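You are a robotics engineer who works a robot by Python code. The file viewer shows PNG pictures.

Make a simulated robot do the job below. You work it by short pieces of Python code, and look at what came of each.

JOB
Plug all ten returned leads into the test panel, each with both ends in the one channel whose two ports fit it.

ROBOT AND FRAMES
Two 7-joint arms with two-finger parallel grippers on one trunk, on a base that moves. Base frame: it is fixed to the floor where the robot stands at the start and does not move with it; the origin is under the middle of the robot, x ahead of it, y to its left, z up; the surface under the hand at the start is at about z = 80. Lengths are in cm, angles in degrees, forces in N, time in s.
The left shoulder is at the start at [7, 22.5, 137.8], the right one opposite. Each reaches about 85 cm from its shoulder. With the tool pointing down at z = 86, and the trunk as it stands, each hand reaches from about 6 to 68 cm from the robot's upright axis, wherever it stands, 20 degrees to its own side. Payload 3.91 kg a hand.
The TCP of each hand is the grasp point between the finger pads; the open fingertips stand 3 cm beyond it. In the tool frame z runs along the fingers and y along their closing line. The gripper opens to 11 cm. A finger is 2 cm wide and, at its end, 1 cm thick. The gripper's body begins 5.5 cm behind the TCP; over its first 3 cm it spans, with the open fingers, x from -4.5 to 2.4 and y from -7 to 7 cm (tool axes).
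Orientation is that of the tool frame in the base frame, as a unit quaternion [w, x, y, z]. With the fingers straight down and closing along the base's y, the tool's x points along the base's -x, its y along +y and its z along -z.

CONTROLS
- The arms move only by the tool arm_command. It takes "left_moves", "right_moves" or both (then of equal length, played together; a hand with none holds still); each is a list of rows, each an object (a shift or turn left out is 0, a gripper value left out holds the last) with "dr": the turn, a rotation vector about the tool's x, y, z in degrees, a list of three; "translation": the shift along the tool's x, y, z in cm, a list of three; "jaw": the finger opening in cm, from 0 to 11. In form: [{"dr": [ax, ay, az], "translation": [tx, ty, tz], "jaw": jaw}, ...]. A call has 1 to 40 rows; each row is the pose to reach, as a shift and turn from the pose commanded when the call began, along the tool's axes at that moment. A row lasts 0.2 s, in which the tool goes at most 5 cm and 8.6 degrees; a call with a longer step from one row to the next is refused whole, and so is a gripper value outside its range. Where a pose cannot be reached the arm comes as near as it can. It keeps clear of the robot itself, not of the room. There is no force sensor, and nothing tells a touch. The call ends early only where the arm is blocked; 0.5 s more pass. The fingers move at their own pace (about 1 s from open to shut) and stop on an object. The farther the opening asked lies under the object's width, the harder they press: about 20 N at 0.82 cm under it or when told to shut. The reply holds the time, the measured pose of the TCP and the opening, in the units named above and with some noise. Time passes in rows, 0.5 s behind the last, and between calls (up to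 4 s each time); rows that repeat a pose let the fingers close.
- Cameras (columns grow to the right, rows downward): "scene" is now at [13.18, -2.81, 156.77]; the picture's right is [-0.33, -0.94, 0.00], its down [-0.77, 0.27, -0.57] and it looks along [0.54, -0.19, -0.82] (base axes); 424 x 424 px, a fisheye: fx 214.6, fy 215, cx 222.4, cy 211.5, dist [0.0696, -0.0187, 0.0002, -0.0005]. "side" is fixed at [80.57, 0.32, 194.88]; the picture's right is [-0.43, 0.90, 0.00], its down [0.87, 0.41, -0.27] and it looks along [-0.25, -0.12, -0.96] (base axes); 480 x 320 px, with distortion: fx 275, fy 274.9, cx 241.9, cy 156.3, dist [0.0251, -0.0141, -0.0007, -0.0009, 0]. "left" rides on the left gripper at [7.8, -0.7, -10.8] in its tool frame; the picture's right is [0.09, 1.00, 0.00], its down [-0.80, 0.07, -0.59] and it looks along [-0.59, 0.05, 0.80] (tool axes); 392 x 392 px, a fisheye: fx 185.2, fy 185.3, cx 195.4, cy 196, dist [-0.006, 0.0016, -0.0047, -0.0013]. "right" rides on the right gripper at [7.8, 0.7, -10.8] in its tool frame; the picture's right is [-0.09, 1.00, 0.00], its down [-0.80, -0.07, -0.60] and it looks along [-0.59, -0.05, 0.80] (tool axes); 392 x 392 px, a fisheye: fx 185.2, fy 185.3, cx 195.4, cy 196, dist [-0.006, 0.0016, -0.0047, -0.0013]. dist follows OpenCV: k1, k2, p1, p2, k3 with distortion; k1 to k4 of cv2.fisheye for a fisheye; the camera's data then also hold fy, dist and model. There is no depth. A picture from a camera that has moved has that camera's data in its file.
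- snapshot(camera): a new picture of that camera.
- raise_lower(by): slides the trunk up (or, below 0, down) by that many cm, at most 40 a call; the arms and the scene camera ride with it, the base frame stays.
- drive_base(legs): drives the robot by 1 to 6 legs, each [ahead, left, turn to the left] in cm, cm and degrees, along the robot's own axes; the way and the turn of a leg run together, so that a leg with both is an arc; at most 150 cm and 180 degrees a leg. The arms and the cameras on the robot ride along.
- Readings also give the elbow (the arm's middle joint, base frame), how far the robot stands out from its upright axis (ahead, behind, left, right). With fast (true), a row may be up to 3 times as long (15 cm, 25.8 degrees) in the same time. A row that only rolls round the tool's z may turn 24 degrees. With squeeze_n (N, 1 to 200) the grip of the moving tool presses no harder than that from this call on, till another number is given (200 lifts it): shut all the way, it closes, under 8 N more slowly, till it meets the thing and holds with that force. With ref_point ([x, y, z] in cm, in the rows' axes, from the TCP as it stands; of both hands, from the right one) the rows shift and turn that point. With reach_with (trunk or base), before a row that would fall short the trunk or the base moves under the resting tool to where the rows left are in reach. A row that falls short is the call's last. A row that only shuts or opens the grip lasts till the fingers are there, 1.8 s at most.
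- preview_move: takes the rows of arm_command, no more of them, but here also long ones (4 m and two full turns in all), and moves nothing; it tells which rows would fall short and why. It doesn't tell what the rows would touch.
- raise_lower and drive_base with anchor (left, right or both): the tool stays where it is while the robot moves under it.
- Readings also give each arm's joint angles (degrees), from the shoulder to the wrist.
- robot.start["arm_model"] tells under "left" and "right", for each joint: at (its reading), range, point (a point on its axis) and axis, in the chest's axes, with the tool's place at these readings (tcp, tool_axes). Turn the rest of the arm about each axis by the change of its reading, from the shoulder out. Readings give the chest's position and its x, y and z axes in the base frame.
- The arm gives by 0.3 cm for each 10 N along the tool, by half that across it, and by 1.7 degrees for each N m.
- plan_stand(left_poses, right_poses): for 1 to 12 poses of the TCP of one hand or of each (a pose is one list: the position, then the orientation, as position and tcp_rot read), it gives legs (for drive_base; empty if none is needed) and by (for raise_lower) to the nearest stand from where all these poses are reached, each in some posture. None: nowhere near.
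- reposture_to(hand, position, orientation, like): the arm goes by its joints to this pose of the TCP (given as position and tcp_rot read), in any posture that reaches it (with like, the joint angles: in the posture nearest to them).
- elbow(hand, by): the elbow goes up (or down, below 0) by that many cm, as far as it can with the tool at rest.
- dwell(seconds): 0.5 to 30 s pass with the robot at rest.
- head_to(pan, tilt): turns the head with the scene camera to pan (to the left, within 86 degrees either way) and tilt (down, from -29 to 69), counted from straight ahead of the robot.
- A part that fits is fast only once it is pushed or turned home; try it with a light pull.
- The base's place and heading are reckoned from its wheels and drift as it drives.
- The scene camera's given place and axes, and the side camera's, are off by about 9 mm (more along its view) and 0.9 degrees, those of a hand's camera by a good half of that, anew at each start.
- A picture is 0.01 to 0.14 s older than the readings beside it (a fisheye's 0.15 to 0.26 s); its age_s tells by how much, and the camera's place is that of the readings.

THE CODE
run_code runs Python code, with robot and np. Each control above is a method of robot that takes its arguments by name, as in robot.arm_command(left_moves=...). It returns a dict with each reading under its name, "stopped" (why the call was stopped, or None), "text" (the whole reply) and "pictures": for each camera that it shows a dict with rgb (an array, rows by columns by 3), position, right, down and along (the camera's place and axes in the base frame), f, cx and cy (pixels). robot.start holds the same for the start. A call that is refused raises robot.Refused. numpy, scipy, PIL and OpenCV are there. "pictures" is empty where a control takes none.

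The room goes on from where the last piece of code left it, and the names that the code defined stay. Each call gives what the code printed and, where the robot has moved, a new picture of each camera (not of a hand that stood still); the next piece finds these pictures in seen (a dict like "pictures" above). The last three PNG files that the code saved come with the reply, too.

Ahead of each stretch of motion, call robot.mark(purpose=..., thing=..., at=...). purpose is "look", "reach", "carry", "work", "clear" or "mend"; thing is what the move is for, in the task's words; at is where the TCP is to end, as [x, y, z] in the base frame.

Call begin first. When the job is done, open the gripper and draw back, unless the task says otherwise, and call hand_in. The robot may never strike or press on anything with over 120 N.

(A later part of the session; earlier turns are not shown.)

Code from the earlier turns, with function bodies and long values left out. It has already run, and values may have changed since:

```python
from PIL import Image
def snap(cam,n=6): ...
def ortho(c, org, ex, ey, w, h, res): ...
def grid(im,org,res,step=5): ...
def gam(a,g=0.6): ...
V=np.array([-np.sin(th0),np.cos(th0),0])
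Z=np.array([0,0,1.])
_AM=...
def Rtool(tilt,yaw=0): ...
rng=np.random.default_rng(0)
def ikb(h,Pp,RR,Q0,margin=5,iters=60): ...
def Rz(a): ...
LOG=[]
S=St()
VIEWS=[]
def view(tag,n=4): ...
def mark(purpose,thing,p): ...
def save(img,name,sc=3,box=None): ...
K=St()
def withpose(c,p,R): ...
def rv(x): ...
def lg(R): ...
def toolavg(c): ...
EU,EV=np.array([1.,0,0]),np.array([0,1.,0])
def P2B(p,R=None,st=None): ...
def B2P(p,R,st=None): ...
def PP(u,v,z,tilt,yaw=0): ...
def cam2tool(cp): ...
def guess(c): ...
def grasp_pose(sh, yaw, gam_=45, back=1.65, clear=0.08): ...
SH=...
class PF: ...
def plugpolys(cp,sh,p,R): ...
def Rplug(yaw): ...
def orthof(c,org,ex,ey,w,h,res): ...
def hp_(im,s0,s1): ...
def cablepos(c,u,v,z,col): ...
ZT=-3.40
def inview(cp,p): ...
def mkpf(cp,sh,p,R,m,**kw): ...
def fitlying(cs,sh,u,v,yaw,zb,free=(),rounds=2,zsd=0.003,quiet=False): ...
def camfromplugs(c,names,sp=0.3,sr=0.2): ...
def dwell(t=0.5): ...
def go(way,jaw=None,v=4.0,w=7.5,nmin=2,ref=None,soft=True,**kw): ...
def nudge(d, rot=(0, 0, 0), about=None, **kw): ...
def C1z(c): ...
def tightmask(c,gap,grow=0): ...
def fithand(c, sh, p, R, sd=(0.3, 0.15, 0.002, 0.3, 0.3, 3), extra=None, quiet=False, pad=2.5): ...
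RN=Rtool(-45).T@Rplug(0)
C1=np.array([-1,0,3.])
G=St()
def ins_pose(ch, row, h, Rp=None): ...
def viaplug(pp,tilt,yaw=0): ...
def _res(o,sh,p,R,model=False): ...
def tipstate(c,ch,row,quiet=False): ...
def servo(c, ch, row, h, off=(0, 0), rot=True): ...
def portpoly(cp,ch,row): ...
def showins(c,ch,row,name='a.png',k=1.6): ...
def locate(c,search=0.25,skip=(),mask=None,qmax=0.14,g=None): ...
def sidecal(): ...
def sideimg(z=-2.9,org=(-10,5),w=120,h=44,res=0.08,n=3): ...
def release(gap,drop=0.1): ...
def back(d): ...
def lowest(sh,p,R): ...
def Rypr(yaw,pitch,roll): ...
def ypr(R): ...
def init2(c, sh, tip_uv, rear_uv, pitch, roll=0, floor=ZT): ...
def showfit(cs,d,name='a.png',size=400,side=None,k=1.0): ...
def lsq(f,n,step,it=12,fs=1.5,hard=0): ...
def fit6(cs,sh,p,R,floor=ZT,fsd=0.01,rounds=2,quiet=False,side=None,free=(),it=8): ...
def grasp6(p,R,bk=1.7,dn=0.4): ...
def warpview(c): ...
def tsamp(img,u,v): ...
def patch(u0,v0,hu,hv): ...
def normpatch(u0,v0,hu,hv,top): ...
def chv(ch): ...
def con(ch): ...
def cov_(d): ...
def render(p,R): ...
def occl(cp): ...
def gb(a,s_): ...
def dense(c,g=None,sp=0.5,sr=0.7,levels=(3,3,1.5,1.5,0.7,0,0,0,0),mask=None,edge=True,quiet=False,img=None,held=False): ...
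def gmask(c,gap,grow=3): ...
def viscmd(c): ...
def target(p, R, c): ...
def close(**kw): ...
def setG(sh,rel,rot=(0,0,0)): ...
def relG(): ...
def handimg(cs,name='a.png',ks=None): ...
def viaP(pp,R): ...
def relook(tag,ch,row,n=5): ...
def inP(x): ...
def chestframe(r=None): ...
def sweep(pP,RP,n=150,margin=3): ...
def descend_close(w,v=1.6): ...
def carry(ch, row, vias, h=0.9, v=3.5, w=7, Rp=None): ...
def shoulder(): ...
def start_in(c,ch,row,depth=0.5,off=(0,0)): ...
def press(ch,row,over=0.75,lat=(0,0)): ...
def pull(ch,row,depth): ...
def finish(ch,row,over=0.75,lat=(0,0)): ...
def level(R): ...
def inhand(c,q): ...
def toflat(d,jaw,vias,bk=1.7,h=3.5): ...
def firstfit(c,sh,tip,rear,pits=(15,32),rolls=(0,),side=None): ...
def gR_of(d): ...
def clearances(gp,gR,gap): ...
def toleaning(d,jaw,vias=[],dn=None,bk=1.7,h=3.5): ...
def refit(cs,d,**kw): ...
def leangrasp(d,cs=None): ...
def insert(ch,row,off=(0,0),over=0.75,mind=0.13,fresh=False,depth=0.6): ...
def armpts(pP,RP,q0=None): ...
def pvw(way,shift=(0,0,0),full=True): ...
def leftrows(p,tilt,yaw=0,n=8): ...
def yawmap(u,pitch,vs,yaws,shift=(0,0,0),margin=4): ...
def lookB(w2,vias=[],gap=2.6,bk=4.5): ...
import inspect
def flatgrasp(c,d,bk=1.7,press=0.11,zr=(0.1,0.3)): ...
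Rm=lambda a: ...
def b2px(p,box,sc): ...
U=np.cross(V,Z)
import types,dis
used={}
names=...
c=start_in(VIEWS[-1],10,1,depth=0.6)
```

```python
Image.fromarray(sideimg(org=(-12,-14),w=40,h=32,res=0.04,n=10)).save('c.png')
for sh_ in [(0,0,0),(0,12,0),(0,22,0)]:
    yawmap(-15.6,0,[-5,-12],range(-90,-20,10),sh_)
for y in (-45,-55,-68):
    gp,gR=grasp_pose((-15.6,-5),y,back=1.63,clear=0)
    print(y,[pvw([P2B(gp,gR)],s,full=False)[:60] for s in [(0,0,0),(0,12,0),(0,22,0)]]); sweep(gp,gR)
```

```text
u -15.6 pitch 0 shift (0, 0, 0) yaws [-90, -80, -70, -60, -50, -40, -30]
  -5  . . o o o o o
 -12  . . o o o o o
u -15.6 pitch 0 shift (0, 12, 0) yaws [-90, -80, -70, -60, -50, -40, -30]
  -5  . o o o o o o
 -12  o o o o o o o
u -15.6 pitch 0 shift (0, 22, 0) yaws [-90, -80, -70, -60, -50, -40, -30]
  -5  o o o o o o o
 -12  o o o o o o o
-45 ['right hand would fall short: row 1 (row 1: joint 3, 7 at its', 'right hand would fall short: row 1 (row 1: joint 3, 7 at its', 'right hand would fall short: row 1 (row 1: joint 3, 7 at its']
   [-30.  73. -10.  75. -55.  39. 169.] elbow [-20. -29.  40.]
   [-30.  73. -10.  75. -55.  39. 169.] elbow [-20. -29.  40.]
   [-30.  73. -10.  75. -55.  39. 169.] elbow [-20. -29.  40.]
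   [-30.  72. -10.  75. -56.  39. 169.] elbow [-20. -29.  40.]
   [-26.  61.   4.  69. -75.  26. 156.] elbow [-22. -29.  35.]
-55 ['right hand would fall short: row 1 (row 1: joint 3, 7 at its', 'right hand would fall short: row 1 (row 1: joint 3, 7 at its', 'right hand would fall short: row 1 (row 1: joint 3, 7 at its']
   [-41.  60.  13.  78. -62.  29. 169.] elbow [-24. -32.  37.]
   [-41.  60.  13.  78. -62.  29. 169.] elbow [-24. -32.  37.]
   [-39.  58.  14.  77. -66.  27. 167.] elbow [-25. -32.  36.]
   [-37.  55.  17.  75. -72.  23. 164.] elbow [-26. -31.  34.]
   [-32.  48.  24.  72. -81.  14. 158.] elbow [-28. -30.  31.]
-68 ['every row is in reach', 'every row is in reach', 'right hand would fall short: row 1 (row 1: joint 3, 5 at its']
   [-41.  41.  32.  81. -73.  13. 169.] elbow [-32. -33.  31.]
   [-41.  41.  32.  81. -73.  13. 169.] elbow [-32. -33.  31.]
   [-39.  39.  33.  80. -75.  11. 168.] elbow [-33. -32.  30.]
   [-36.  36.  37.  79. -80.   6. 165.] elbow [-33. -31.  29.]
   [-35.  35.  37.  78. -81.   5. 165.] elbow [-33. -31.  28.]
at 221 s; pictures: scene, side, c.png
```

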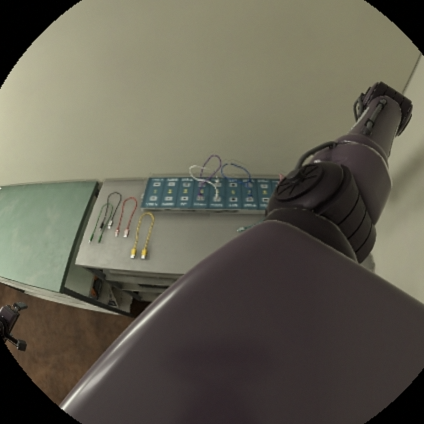

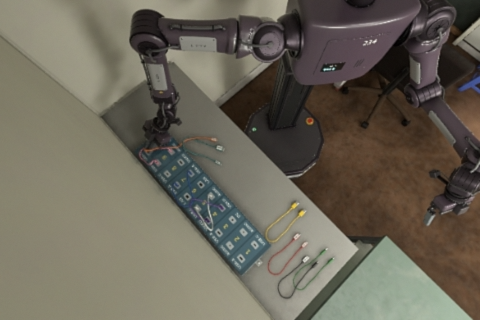

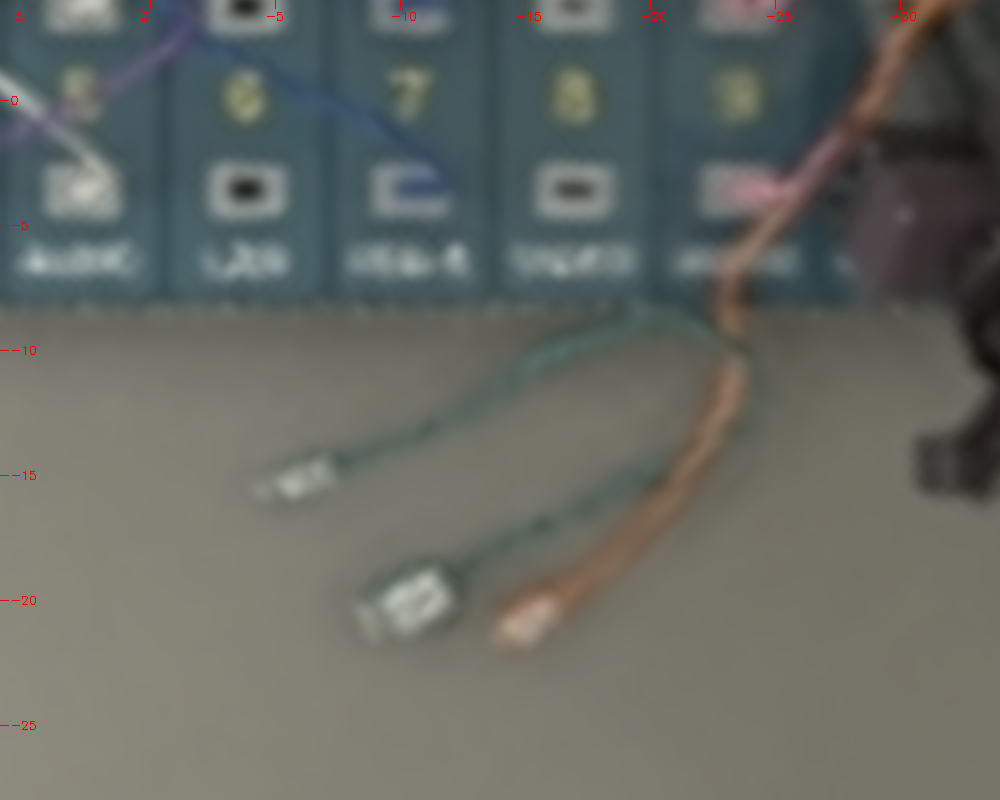

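```python
def reachq(pP,RP,shift=(0,0,0),turn=0,n=120,margin=3):
    # best joint margin for a pose with the base shifted (panel axes) and turned
    cp_,cR=chestframe(); p,R=P2B(np.asarray(pP,float)-shift,RP); m=_AM['right']
    if turn:
        b=np.r_[S.r['base position'][:2],0] if 'base position' in S.r else BASE0
        p=b+Rz(-turn)@(p-b); R=Rz(-turn)@R
    Q0=np.array([10,80,-60,90,-40,10,140])+rng.normal(0,40,(n,7))
    Q,e,pts=ikb('right',np.tile(cR.T@(p-cp_),(n,1)),np.tile(cR.T@R,(n,1,1)),Q0,margin); ok=(e<0.1)&(Q[:,6]>40)&(Q[:,1]>20)&(Q[:,0]<120)
    if not ok.any(): return None
    mg=np.minimum(Q[ok]-m['rng'][:,0],m['rng'][:,1]-Q[ok]).min(1); i=mg.argmax(); return round(mg[i]),Q[ok][i].round(0).astype(int).tolist()
print([k for k in S.r if 'base' in k],_AM['right']['rng'].round(0).tolist())
tg={'tealC':grasp_pose((-15.6,-5),-70,50,1.85,0),'ora':grasp_pose((-21.3,-14),-56,45,1.7,0),'10f':ins_pose(10,0,0),'8b':ins_pose(8,1,0),'8f':ins_pose(8,0,0),'yel':grasp_pose((-27,28.8),0,45,1.7,0),'6b':ins_pose(6,1,0)}
for s in (0,8,14,18):
    print('shift',s)
    for k,(p,R) in tg.items(): print('   ',k,reachq(p,R,np.array([0,s,0])))
sp=withpose(snap('side',6),*K.side); o=[-70,25,-83.4]
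Image.fromarray(grid(gam(ortho(sp,o,-EV,-EU,170,130,0.2),0.7),o,0.2,10)).save('a.png')
```

```text
[] [[-66.0, 170.0], [-23.0, 147.0], [-147.0, 147.0], [2.0, 144.0], [-84.0, 84.0], [-115.0, 115.0], [-172.0, 172.0]]
shift 0
    tealC (3, [-36, 32, 41, 84, -81, -3, 169])
    ora (10, [-55, 46, 31, 79, -74, 23, 153])
    10f (38, [4, 99, -106, 104, 46, -38, 129])
    8b (39, [31, 98, -101, 105, 12, -42, 133])
    8f (29, [-19, 99, -66, 115, 28, -52, 131])
    yel None
    6b (40, [-24, 82, -25, 104, -10, -55, 132])
shift 8
    tealC (9, [-50, 39, 40, 79, -75, 13, 163])
    ora (6, [-59, 50, 30, 66, -78, 32, 140])
    10f (30, [0, 95, -116, 93, 54, -33, 137])
    8b (39, [22, 101, -105, 100, 24, -35, 133])
    8f (35, [-28, 100, -71, 109, 42, -45, 132])
    yel (13, [61, 34, -97, 51, -71, 38, 159])
    6b (38, [46, 95, -109, 106, 3, -47, 134])
shift 14
    tealC (10, [-56, 44, 40, 71, -74, 22, 157])
    ora (7, [-59, 57, 19, 53, -77, 45, 131])
    10f (25, [-30, 89, -96, 81, 59, -32, 145])
    8b (36, [18, 100, -111, 94, 32, -29, 136])
    8f (37, [4, 99, -109, 103, 47, -37, 130])
    yel (13, [55, 46, -91, 65, -71, 32, 159])
    6b (39, [31, 99, -104, 105, 14, -41, 132])
shift 18
    tealC (8, [-58, 46, 39, 64, -76, 27, 150])
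    ora (11, [-55, 63, -1, 44, -71, 61, 128])
    10f (22, [-41, 85, -89, 72, 61, -30, 150])
    8b (32, [14, 99, -114, 89, 37, -26, 140])
    8f (33, [3, 97, -114, 97, 51, -34, 133])
    yel (14, [51, 53, -88, 72, -70, 30, 158])
    6b (40, [28, 100, -107, 102, 20, -37, 132])
at 221 s; pictures: a.png
```

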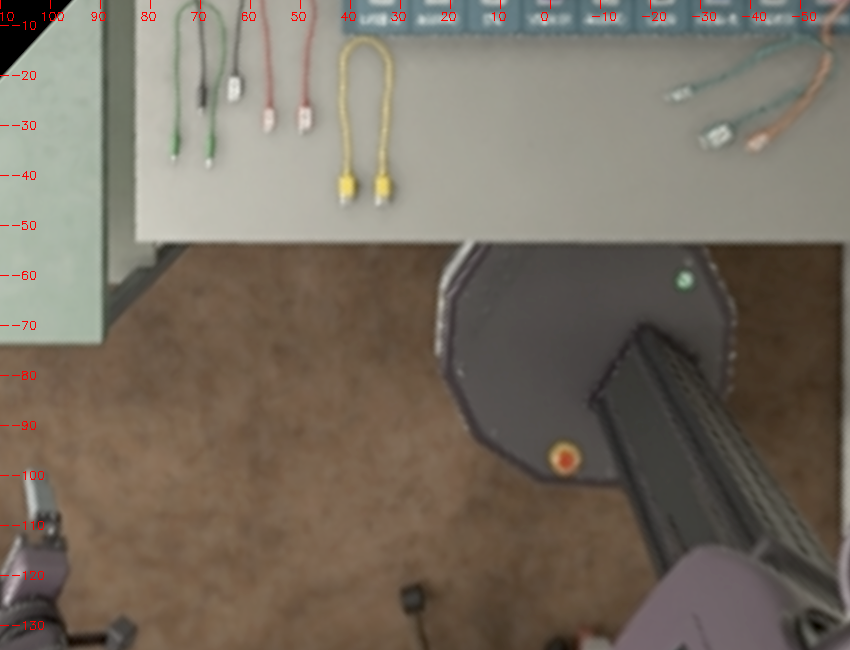

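```python
print([k for k in S.r if k not in('pictures','text')]); print(S.r['text'][:900])
```

```text
['stopped', 't', 'left_position', 'left_tcp_rot', 'left_finger_gap', 'left_joint angles', 'left_elbow', 'right_position', 'right_tcp_rot', 'right_finger_gap', 'right_joint angles', 'right_elbow', "right joints allow a turn about the tool's z of", 'trunk travel left (down, up)', 'robot x, y, heading', 'stands out', 'chest position', 'chest axes', 'head pan, tilt']
t: 220.8
left_position: [43.57, 61.26, 96.04]
left_tcp_rot: [0.239, -0.365, 0.894, 0.098]
left_finger_gap: 10.98
left_joint angles: [18.1, 22.5, 5.6, 87.3, -55.6, -67.9, 61.2]
left_elbow: [8.63, 37.48, 106.18]
right_position: [65.13, -48.65, 86.51]
right_tcp_rot: [0.37, 0.175, 0.91, -0.07]
right_finger_gap: 1.06
right_joint angles: [39.9, 102.1, -127.1, 95.0, 28.2, -28.0, 131.6]
right_elbow: [45.57, -42.03, 134.93]
right joints allow a turn about the tool's z of: [40.0, -310.0]
trunk travel left (down, up): [-81.4, 12.6]
robot x, y, heading: [13.36, -0.74, 34.5]
stands out: [63.3, 26.5, 44.0, 71.7]
chest position: [13.83, -0.83, 132.17]
chest axes: [[0.8258, 0.5639, -0.0021], [-0.5639, 0.8258, 0.0019], [0.0028, -0.0004, 1.0]]
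head pan, tilt: [-55.1, 56.9]
at 221 s; pictures: none, as the robot has not moved
```

```python
BASE0=np.array([13.36,-0.74,0])
tg2={'tealC':tg['tealC'],'tealCpre':(tg['tealC'][0]+[0,0,4],tg['tealC'][1]),'lift':(np.array([-14,-28,25.]),Rtool(10,0)),'ora':tg['ora'],'ora20':grasp_pose((-22,-20),-25,45,1.7,0),'yel':tg['yel'],'yelB':grasp6(np.array([-16,10,-2.8]),Rypr(-40,15,0)),'10f':tg['10f']}
for s,t in [((0,12,0),0),((-4,12,0),0),((3,12,0),0),((0,12,0),-12),((0,16,0),-12),((-4,16,0),-12),((0,12,0),-24),((0,12,5),0),((0,12,-6),0)]:
    print(s,t,{k:(lambda x:x and x[0])(reachq(p,R,np.array(s),t,n=80)) for k,(p,R) in tg2.items()})
```

```text
(0, 12, 0) 0 {'tealC': 11, 'tealCpre': 8, 'lift': 15, 'ora': 6, 'ora20': 24, 'yel': 12, 'yelB': 6, '10f': 26}
(-4, 12, 0) 0 {'tealC': 11, 'tealCpre': 8, 'lift': 13, 'ora': 11, 'ora20': 38, 'yel': 15, 'yelB': 7, '10f': 26}
(3, 12, 0) 0 {'tealC': 8, 'tealCpre': 5, 'lift': 15, 'ora': 4, 'ora20': 9, 'yel': 10, 'yelB': 5, '10f': 20}
(0, 12, 0) -12 {'tealC': 8, 'tealCpre': 4, 'lift': 7, 'ora': 16, 'ora20': 30, 'yel': 9, 'yelB': 4, '10f': 42}
(0, 16, 0) -12 {'tealC': 11, 'tealCpre': 8, 'lift': 6, 'ora': 11, 'ora20': 29, 'yel': 14, 'yelB': 6, '10f': 38}
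(-4, 16, 0) -12 {'tealC': 11, 'tealCpre': 8, 'lift': 9, 'ora': 23, 'ora20': 23, 'yel': 16, 'yelB': 9, '10f': 38}
(0, 12, 0) -24 {'tealC': 6, 'tealCpre': None, 'lift': 19, 'ora': 18, 'ora20': 18, 'yel': None, 'yelB': 4, '10f': 48}
(0, 12, 5) 0 {'tealC': 16, 'tealCpre': 12, 'lift': 18, 'ora': 15, 'ora20': 37, 'yel': 17, 'yelB': 11, '10f': 30}
(0, 12, -6) 0 {'tealC': 6, 'tealCpre': None, 'lift': 10, 'ora': 8, 'ora20': 26, 'yel': 7, 'yelB': None, '10f': 24}
at 221 s; pictures: none, as the robot has not moved
```

```python
tg2['6b']=tg['6b']; tg2['8b']=tg['8b']
for s,t in [((-3,14,5),0),((0,14,8),0),((0,14,11),0),((-3,14,8),-8),((0,16,8),-10),((2,16,11),-10)]:
    print(s,t,{k:(lambda x:x and x[0])(reachq(p,R,np.array(s),t,n=80)) for k,(p,R) in tg2.items()})
print(reachq(*tg2['tealC'],np.array([0,14,8])),reachq(*tg2['ora'],np.array([0,14,8])),reachq(*tg2['yel'],np.array([0,14,8])))
```

```text
(-3, 14, 5) 0 {'tealC': 17, 'tealCpre': 12, 'lift': 19, 'ora': 27, 'ora20': 30, 'yel': 18, 'yelB': 14, '10f': 25, '6b': 38, '8b': 30}
(0, 14, 8) 0 {'tealC': 20, 'tealCpre': 15, 'lift': 23, 'ora': 26, 'ora20': 28, 'yel': 19, 'yelB': 15, '10f': 28, '6b': 43, '8b': 35}
(0, 14, 11) 0 {'tealC': 22, 'tealCpre': 19, 'lift': 26, 'ora': 22, 'ora20': 12, 'yel': 22, 'yelB': 19, '10f': 28, '6b': 46, '8b': 38}
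(-3, 14, 8) -8 {'tealC': 18, 'tealCpre': 13, 'lift': 16, 'ora': 27, 'ora20': 21, 'yel': None, 'yelB': 16, '10f': 37, '6b': 56, '8b': 46}
(0, 16, 8) -10 {'tealC': 18, 'tealCpre': 15, 'lift': 17, 'ora': 26, 'ora20': 28, 'yel': None, 'yelB': 16, '10f': 38, '6b': 56, '8b': 47}
(2, 16, 11) -10 {'tealC': 22, 'tealCpre': 17, 'lift': 21, 'ora': 27, 'ora20': 21, 'yel': None, 'yelB': 19, '10f': 39, '6b': 59, '8b': 50}
(19, [-40, 49, 15, 52, -65, 30, 151]) (29, [-31, 59, -31, 36, -52, 65, 143]) (19, [52, 31, -101, 41, -65, 42, 152])
at 221 s; pictures: none, as the robot has not moved
```

```python
def restand(legs,dz=0,purpose='reach',c0=None):
    # drive (and raise) with the hand riding along; carry the calibration over to the new stand
    if c0 is None: c0=view('predrive',8); dense(c0,guess(c0))
    m0=toolavg(c0); t0=cam2tool(c0['cp']); r0=B2P(*m0,S.stand); dvr=t0[0]-r0[0]; dvR=t0[1]@r0[1].T
    dmc=m0[1].T@(m0[0]-S.p); dmR=S.R.T@m0[1]; h=np.radians(S.r['robot x, y, heading'][2]); a,l=np.sum(legs,0)[:2] if legs else (0,0)
    mark(purpose,S.thing,S.p+[a*np.cos(h)-l*np.sin(h),a*np.sin(h)+l*np.cos(h),dz])
    if dz: r=robot.raise_lower(by=dz); LOG.append(r); S.r=r; print(r['t'],r['stopped'],r['chest position'])
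    if legs: r=robot.drive_base(legs=legs); LOG.append(r); S.r=r; print(r['t'],r['stopped'],r['robot x, y, heading'],r['chest position'])
    old=S.stand; S.stand=max(K.pan)+1 if isinstance(K.pan,dict) else len(K.pan)
    if isinstance(K.pan,dict): K.pan[S.stand]=(K.pan[old][0].copy(),K.pan[old][1].copy())
    else: K.pan.append((K.pan[old][0].copy(),K.pan[old][1].copy()))
    c=view('postdrive',8); m1=toolavg(c); S.p=m1[0]-m1[1]@dmc; S.R=m1[1]@dmR.T; c['cmd']=(S.p.copy(),S.R.copy()); S.carry=(dvr,dvR)
    dense(c,guess(c),sp=1.0,sr=1.5,levels=(5,5,3,3,1.5,1.5,0.7,0,0,0,0),img='a.png'); return c
def fixstand(c):
    dvr,dvR=S.carry; t=cam2tool(c['cp']); m1=toolavg(c); rR=dvR.T@t[1]; dR=(m1[1]@rR.T)@K.pan[S.stand][1].T; yaw=lg(dR)[2]
    pR=Rz(yaw)@K.pan[S.stand][1]; pp=m1[0]-pR@(t[0]-dvr); print('panel moved by',(pp-K.pan[S.stand][0]).round(2),lg(dR).round(2)); K.pan[S.stand]=(pp,pR); print('vis-cmd now',viscmd(c).round(2))
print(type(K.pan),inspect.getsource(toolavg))
release(2.1); S.thing='teal USB-C to VIDEO lead'
w=PP(-9.5,-27.5,8.5,38,4); mark('clear','orange USB-C to USB-C lead',w[0])
go([nudge([-1.8,0,2.6]),w]); c0=view('predrive',8); dense(c0,guess(c0))
```

```text
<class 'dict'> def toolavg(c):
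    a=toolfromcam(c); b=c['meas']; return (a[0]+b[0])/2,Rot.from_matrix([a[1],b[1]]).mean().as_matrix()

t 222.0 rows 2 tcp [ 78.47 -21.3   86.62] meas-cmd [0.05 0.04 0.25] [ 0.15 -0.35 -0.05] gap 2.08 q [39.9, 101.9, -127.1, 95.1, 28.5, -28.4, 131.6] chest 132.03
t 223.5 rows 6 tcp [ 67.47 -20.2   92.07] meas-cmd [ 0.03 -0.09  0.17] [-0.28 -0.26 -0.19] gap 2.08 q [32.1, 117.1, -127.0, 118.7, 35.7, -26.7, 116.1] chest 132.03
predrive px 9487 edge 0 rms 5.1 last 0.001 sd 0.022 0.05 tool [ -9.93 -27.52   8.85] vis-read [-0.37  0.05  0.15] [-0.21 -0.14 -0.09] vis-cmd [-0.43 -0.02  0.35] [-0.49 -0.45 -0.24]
at 224 s; pictures: scene, right, side
```

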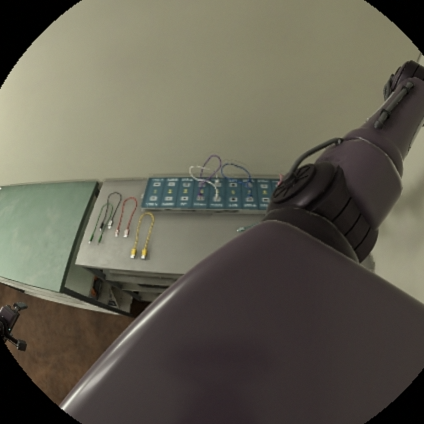

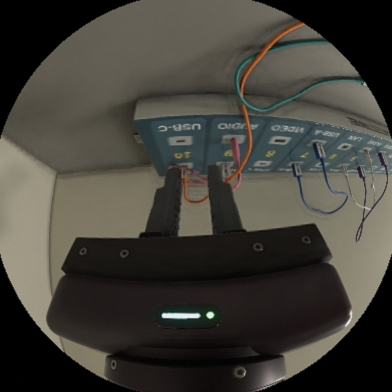

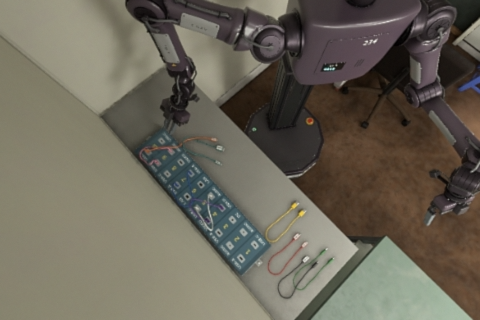

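```python
c=restand([[11.6,7.8,0]],6,c0=c0); fixstand(c)
save(gam(c['rgb'],0.8),'b.png',3); save(gam(c0['rgb'],0.8),'c.png',3)
```

```text
224.8 None [13.72, -0.77, 137.97]
226.8 None [18.57, 12.16, 34.2] [19.09, 12.29, 137.75]
postdrive px 15194 edge 0 rms 5.1 last 0.0 sd 0.017 0.04 tool [ -9.79 -13.33  14.8 ] vis-read [-0.23  0.18  0.04] [-0.24 -0.06 -0.19] vis-cmd [-0.29  0.1   0.24] [-0.52 -0.37 -0.34]
panel moved by [-0.19 -0.04  0.11] [-0.01 -0.08  0.1 ]
vis-cmd now [-0.43 -0.02  0.35]
at 227 s; pictures: scene, right, left, side, a.png, b.png, c.png
```

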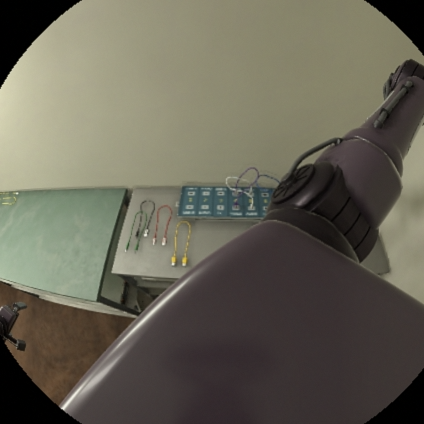

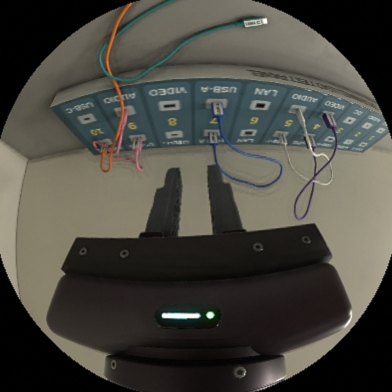

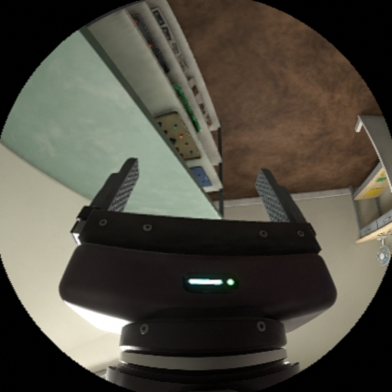

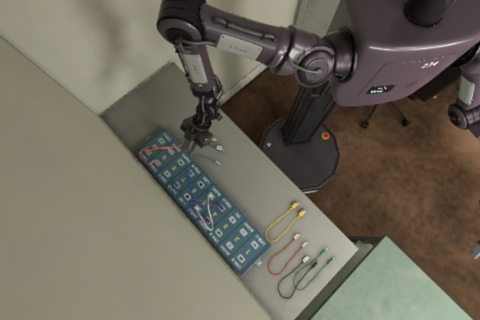

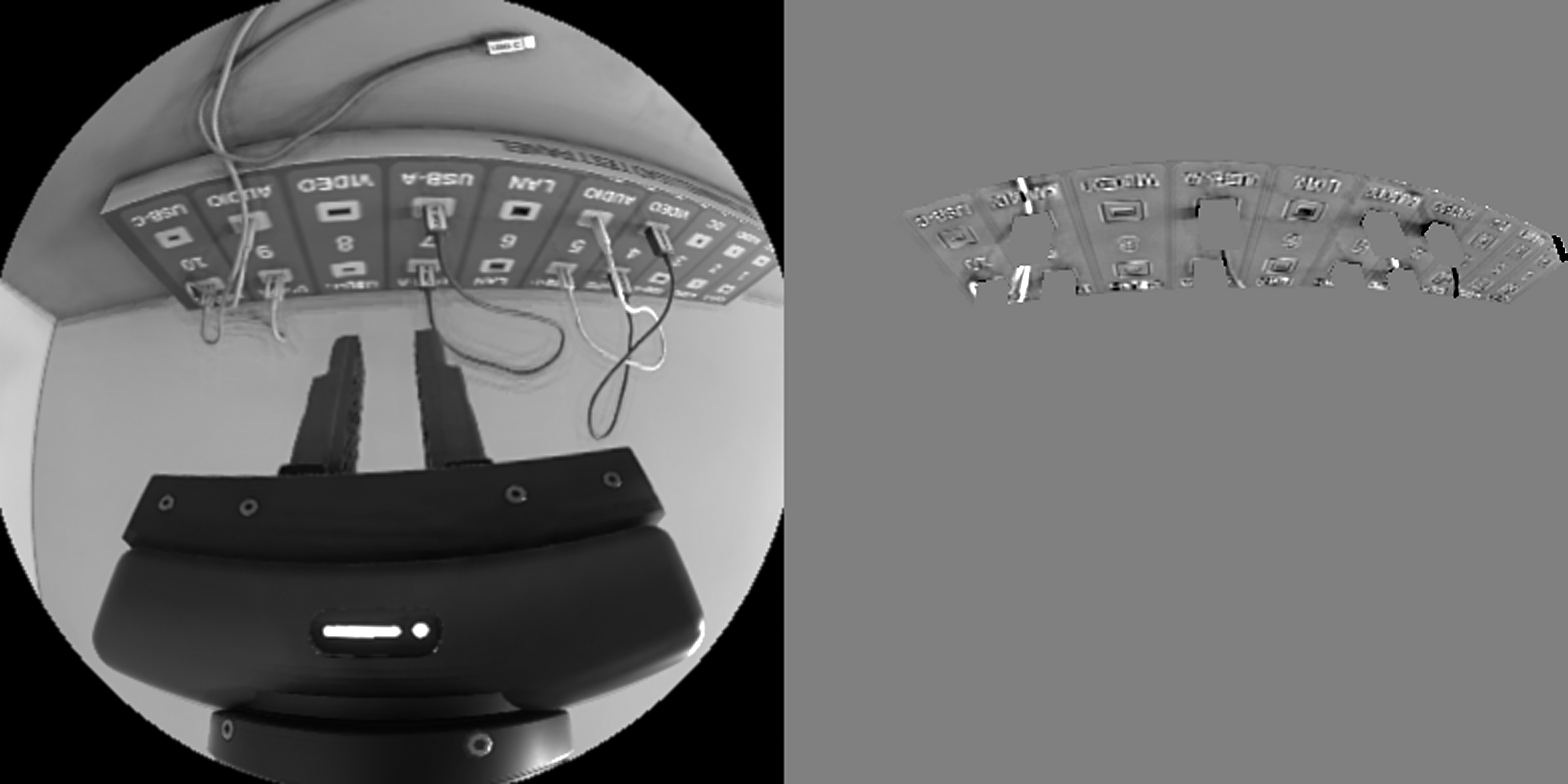

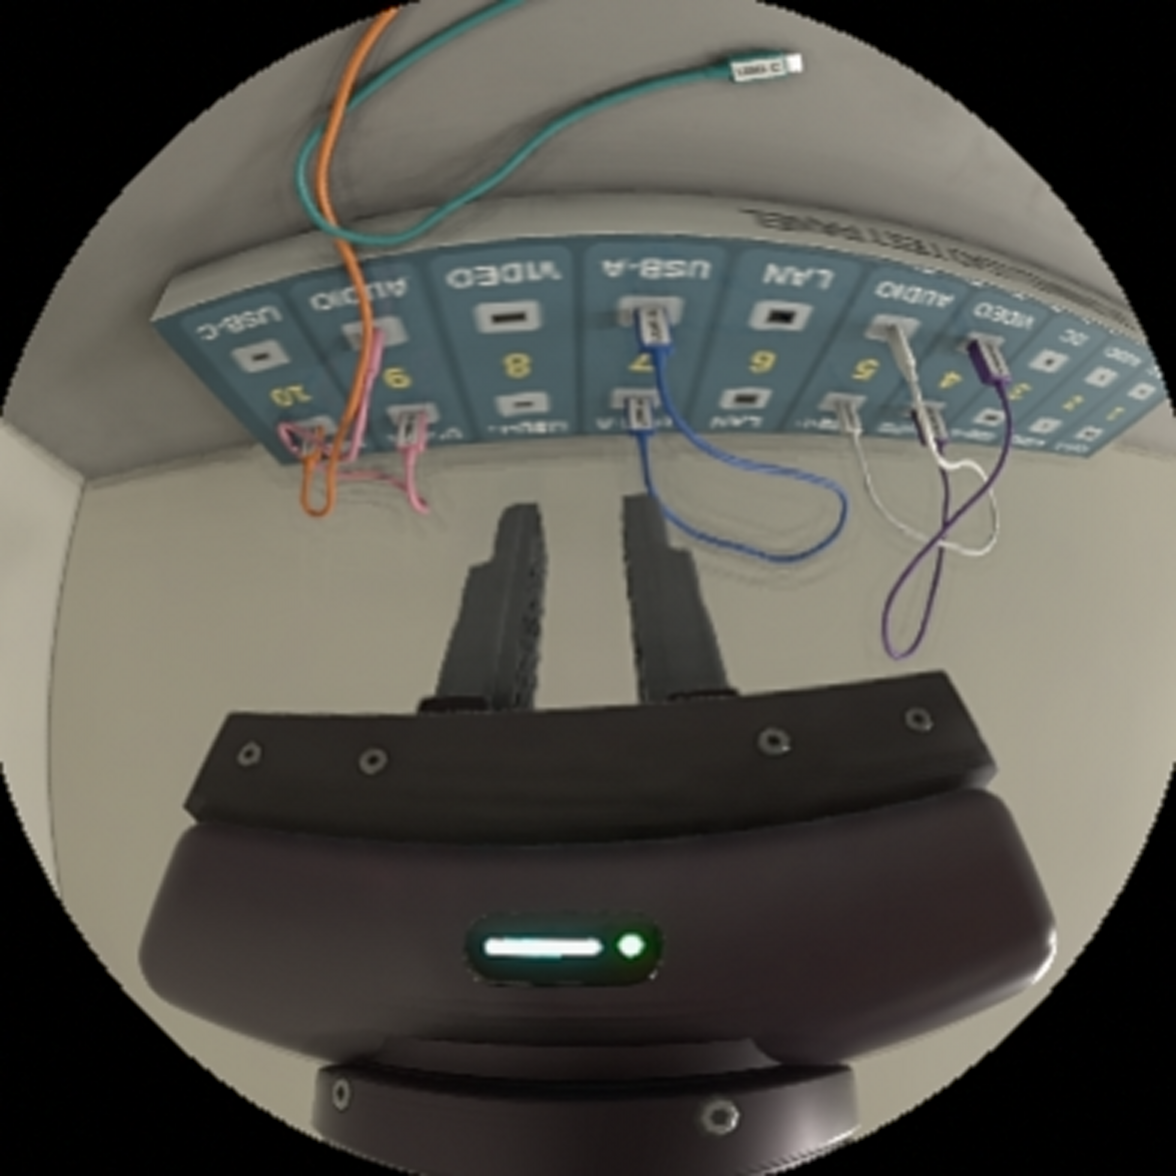

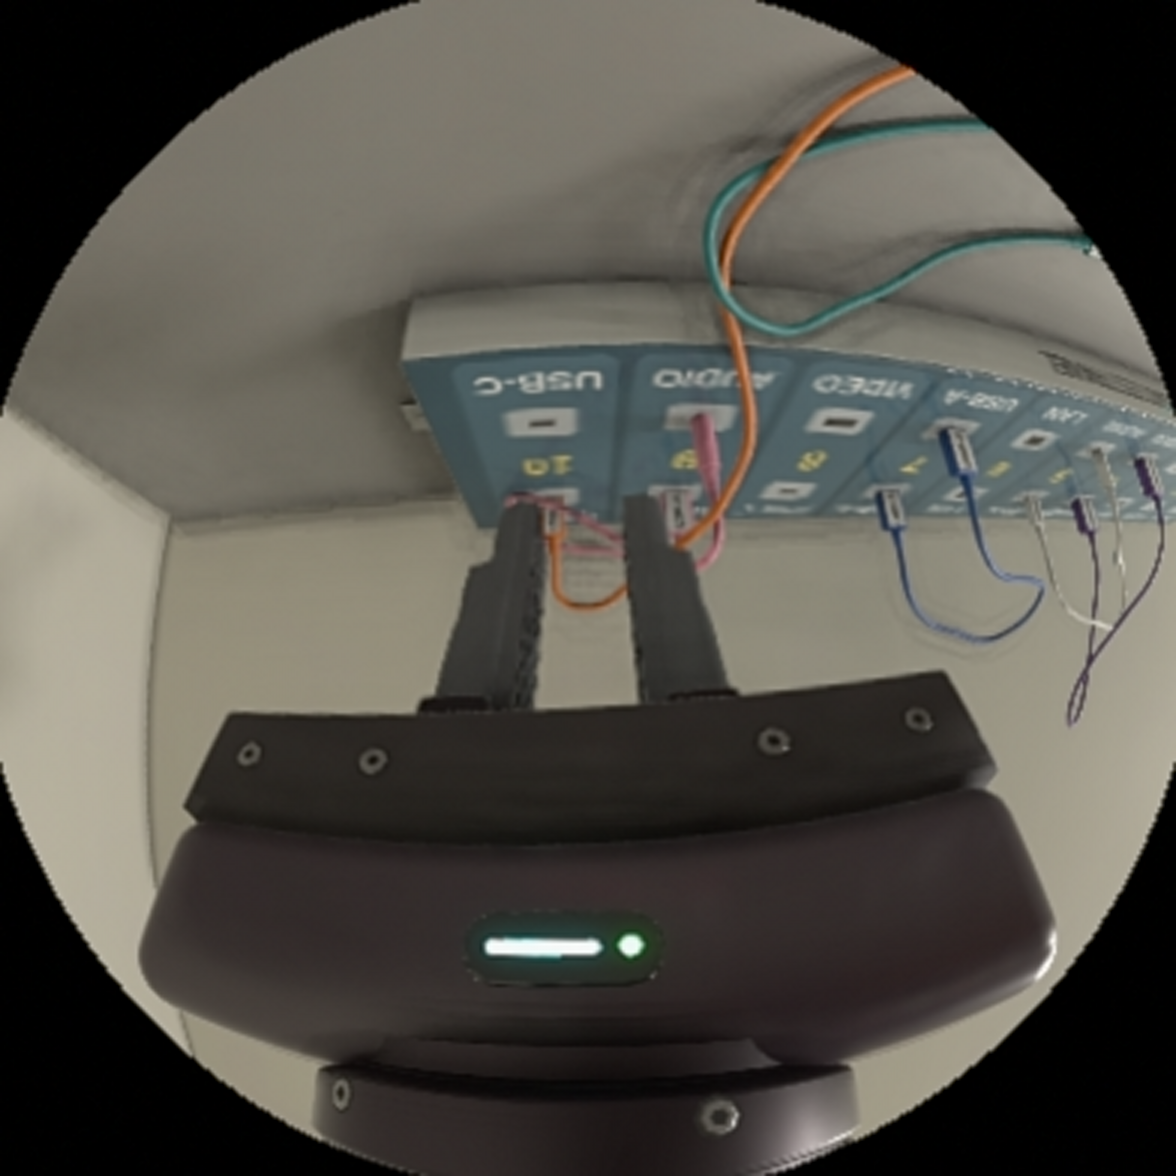

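```python
cB1=c
d=firstfit(cB1,SH['USBC'],(802/3,62/3),(732/3,70/3),pits=(0,8)); print(d['p'].round(2),np.round(ypr(d['R']),1))
dT=fitlying([cB1],SH['USBC'],d['p'][0],d['p'][1],ypr(d['R'])[0],ZT); showfit([cB1],dT)
gp,gR=grasp_pose((dT['u'],dT['v']),dT['yaw'],50,1.85,0.0); clearances(gp,gR,2.6)
print(np.array([[x,y,z] for x in(-4.5,2.4) for y in(-7,7) for z in(-5.5,-8.5)])@gR.T+gp)
for vias in ([PP(-14,-11,10,0,-15)],[PP(-14,-11,10,-15,-10)],[PP(-14,-11,10,5,-45)],[]):
    print(pvw(vias+[P2B(gp+[0,0,3.5]-S.DP,gR),P2B(gp-S.DP,gR)]))
```

```text
shoulder [-15.569  -5.16   -2.981] ypr [-69.   -0.6   9.9] lowest -0.001 rms 0.509 sd [0.01 0.01 0.02 0.72 0.48 0.32] 1 {}
shoulder [-15.568  -5.161  -2.975] ypr [-68.9  -0.8   9.7] lowest -0.001 rms 0.501 sd [0.01 0.01 0.02 0.73 0.47 0.32] 1 {}
[-15.57  -5.16  -2.98] [-68.9  -0.8   9.7]
u -15.504 v -5.108 yaw -69.2 bottom -3.400 axis -3.100 top -2.800 {} rms 0.58 sd [0.004 0.004 0.156 0.003] 1
fingers over bench 0.00 body lowest 0.9 over panel 0.9 wrist [-10. -19.  14.]
[[-18.49364756 -16.9382207    0.86162113]
 [-17.80813562 -18.7406237    3.15975446]
 [ -5.4081215  -11.96137352   0.86162113]
 [ -4.72260957 -13.76377652   3.15975446]
 [-20.37265858 -11.99777411   5.29685564]
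 [-19.68714664 -13.80017712   7.59498897]
 [ -7.28713252  -7.02092693   5.29685564]
 [ -6.60162059  -8.82332994   7.59498897]]
every row is in reach
every row is in reach
every row is in reach
every row is in reach
at 227 s; pictures: scene, side, a.png
```

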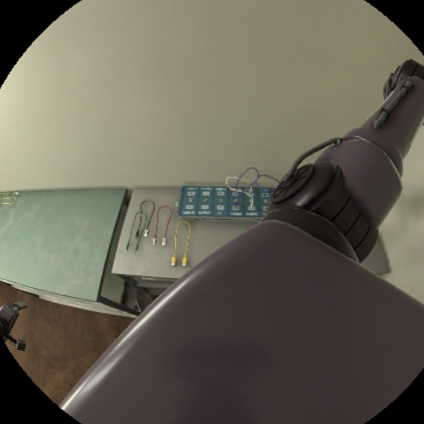

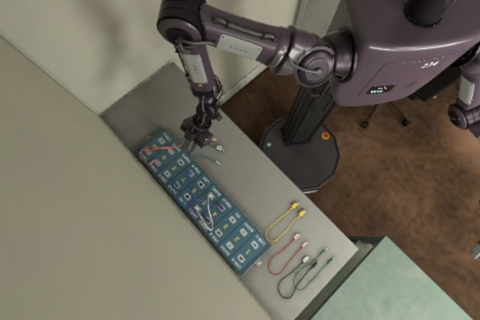

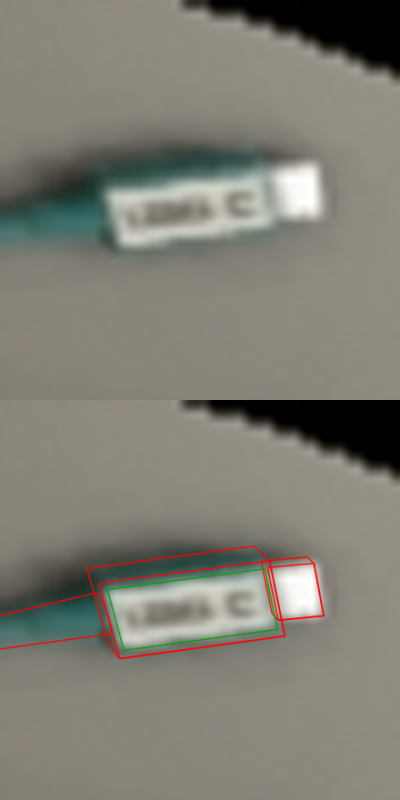

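```python
mark('reach',S.thing,P2B(gp))
go([PP(-14,-11,10,0,-25),P2B(gp+[0.1,-0.25,3.5]-S.DP,gR)],jaw=2.7); c=view('prepick',6); dense(c,guess(c),sr=0.7)
d,db=refit([cB1,c],d); save(gam(c['rgb'],0.8),'b.png',3)
```

```text
t 230.8 rows 17 tcp [62.89 -1.04 86.44] meas-cmd [ 0.01 -0.16  0.15] [-0.44 -0.21 -0.29] gap 2.69 q [127.2, 135.0, -144.5, 65.5, -73.5, 22.9, 152.9] chest 137.65
prepick px 16205 edge 16 rms 5.2 last 0.0 sd 0.009 0.02 tool [-14.34  -8.47   3.17] vis-read [-0.37 -0.08  0.27] [0.02 0.02 0.72] vis-cmd [-0.28 -0.3   0.39] [-0.4  -0.16  0.52]
shoulder [-15.558  -5.13   -2.968] ypr [-69.1  -1.1   9.5] lowest -0.002 rms 0.590 sd [0.   0.   0.01 0.56 0.25 0.13] 2 {}
shoulder [-15.563  -5.122  -2.993] ypr [-68.9  -1.9  10.9] lowest -0.069 rms 0.584 sd [0.   0.   0.01 0.57 0.31 0.15] 2 {}
at 231 s; pictures: scene, right, side, a.png, b.png
```

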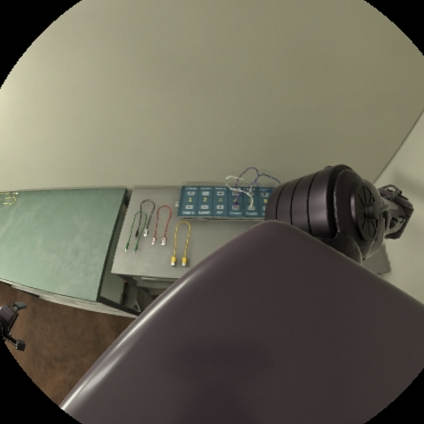

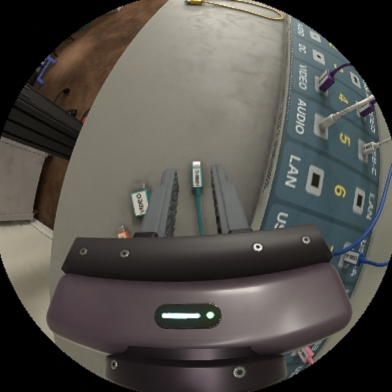

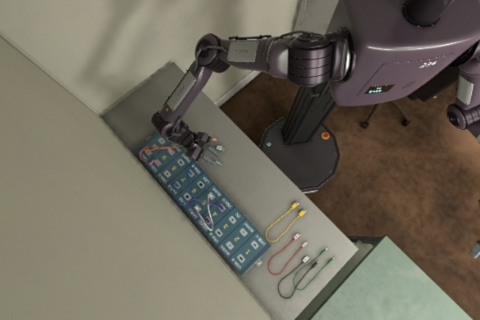

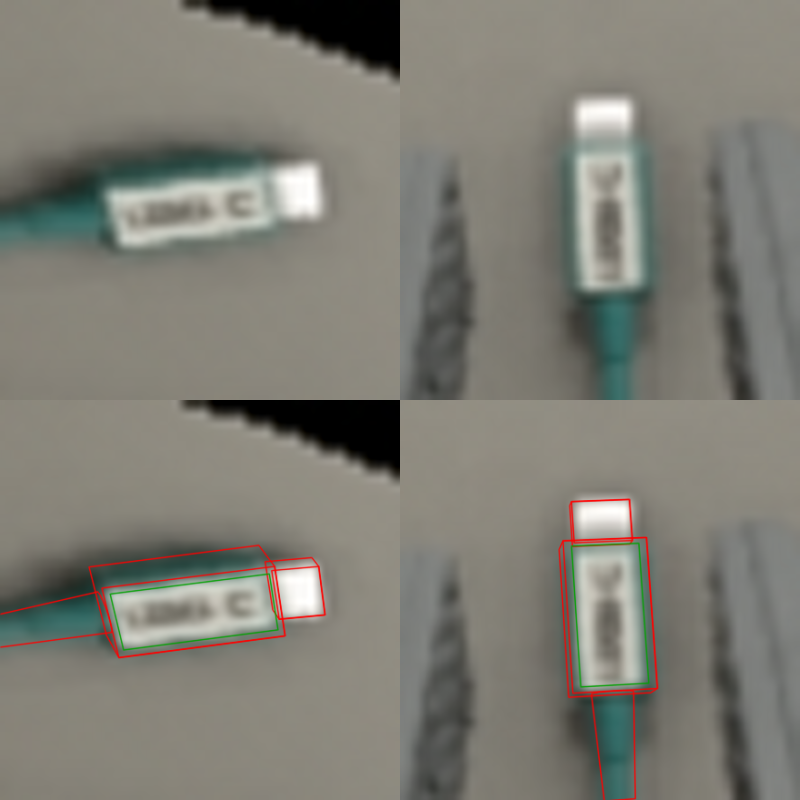

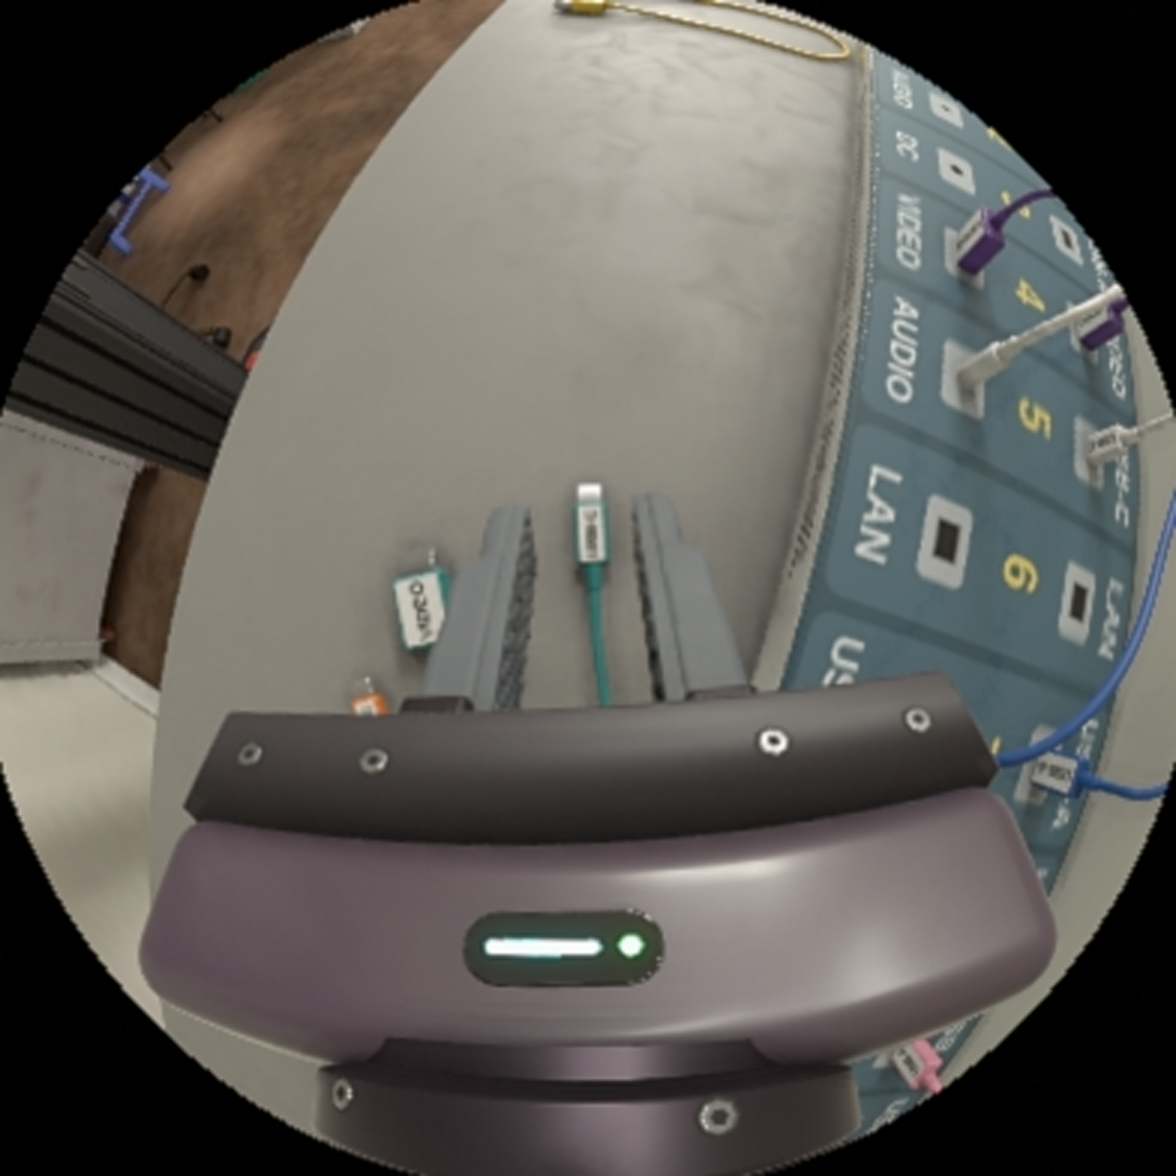

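```python
y_,p_,r_=ypr(d['R']); gp,gR=grasp_pose(d['p'][:2],y_,50,1.83,0.0)
w=P2B(gp-np.array([-0.28,-0.27,0.36]),rv([0.3,0.1,-0.45])@gR); mark('reach',S.thing,w[0]); descend_close(w)
cg=view('grip',8); dense(cg,guess(cg),sr=0.7); print('C1z',C1z(cg).round(3))
G.sh=d['sh']; p,R=inhand(cg,d); rel=RN.T@(p-C1); print('from prepick fit',rel.round(3),lg(RN.T@R).round(1))
e=lg(RN.T@R); setG(d['sh'],[rel[0],0.005,rel[2]],(e[0]/2,e[1],0))
G.p,G.R=fithand(cg,G.sh,G.p,G.R,sd=(0.3,0.03,0.002,5,0.01,0.5)); print(relG()); handimg([cg])
```

```text
t 232.9 rows 6 tcp [62.71 -0.58 82.92] meas-cmd [-0.03 -0.22  0.23] [-0.05  0.02 -0.35] gap 1.1 q [139.8, 137.3, -147.5, 52.1, -78.2, 16.7, 143.6] chest 137.8
grip px 17268 edge 13 rms 5.5 last 0.0 sd 0.007 0.02 tool [-14.54  -7.97  -0.43] vis-read [-0.36 -0.08  0.17] [0.04 0.02 0.09] vis-cmd [-0.33 -0.32  0.38] [-0.05  0.07 -0.2 ]
C1z 0.031
rel C1 [ 1.804 -0.033  0.552] tip [ 2.401 -0.026  0.612] [ 9.4 -5.7  1.1]
from prepick fit [ 1.804 -0.033  0.552] [ 9.4 -5.7  1.1]
in hand: change [-0.006  0.026  0.     3.511 -0.    -0.137] rms 0.72 shoulder in tool [ 0.663 -0.031  3.88 ]
(array([1.798, 0.031, 0.553]), array([ 8.2, -5.7,  0. ]))
at 233 s; pictures: scene, right, side, a.png
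```

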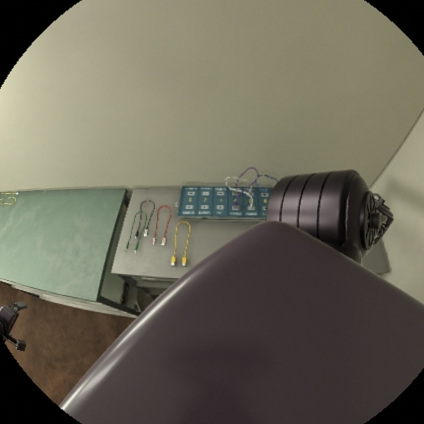

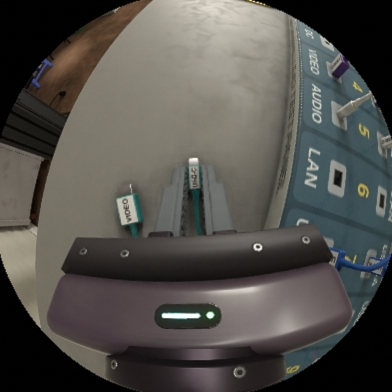

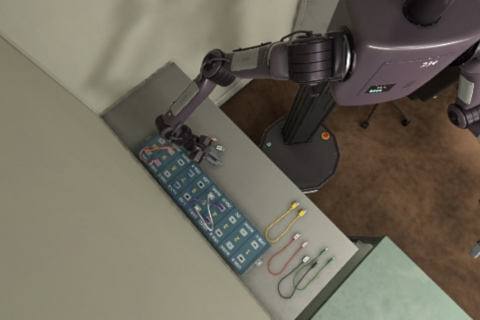

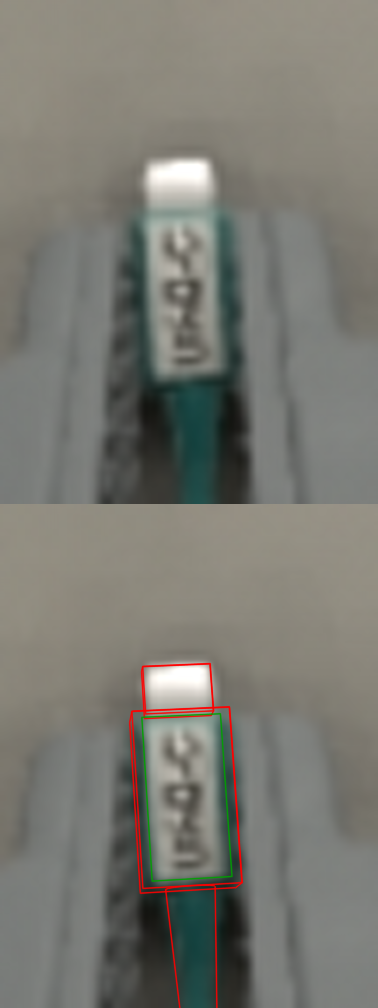

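```python
ip,iR=ins_pose(8,1,0.9); tp,tR=B2P(S.p,S.R); Rm=lambda a:rv(a*lg(iR@tR.T))@tR
way=[viaP(p,Rm(a)) for p,a in [([-16,-6,1.5],0.06),([-17.5,-19,12],0.42),([-15,-32,20],0.78),([-12.5,-40,23],0.9)]]
print(pvw(way)); q=S.r['right_joint angles']
for w in way:
    q,e,pts=armpts(*B2P(*w),q); print(q,e,pts.tolist())
print(pvw(way+[viaP([-7,-28,14],iR),viaP([1,-17.5,5],iR),P2B(ip,iR)]))
print(iR.round(2))
```

```text
right hand would fall short: row 15, 16, 17 (row 15: joint 2, 3 at its end (1 is at the shoulder); short by 1.2 cm and 2.0 degrees; another posture of the arm reaches the
[ 127.  142. -135.   72.  -78.   11.  149.] 0.0 [[-35.1, -21.7, 39.4], [-9.6, -22.0, 26.4], [-11.3, -19.1, 19.7], [-12.4, -16.1, 15.2]]
[  57.  142. -127.  110.  -15.   19.  150.] 0.01 [[-36.3, -23.8, 65.8], [-21.9, -24.6, 41.2], [-20.0, -25.1, 33.9], [-19.3, -23.7, 28.6]]
[  37.  142. -140.  106.   30.   14.  129.] 1.74 [[-33.9, -19.8, 71.7], [-29.7, -32.0, 46.2], [-25.2, -33.2, 40.2], [-22.5, -32.8, 35.5]]
[  42.  142. -140.   92.   29.   20.  124.] 4.85 [[-34.7, -21.0, 70.3], [-27.3, -37.0, 47.8], [-22.3, -39.1, 42.6], [-19.3, -39.1, 38.0]]
right hand would fall short: row 15, 16, 17, 18, 19, 20, 21, 22, 23, 24, 25, 26 (row 15: joint 2, 3 at its end (1 is at the shoulder); short by 2.9 cm and 4.0 degrees; an
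[[-0.63 -0.14  0.77]
 [-0.1   0.99  0.11]
 [-0.77 -0.01 -0.63]]
at 233 s; pictures: scene, side
```

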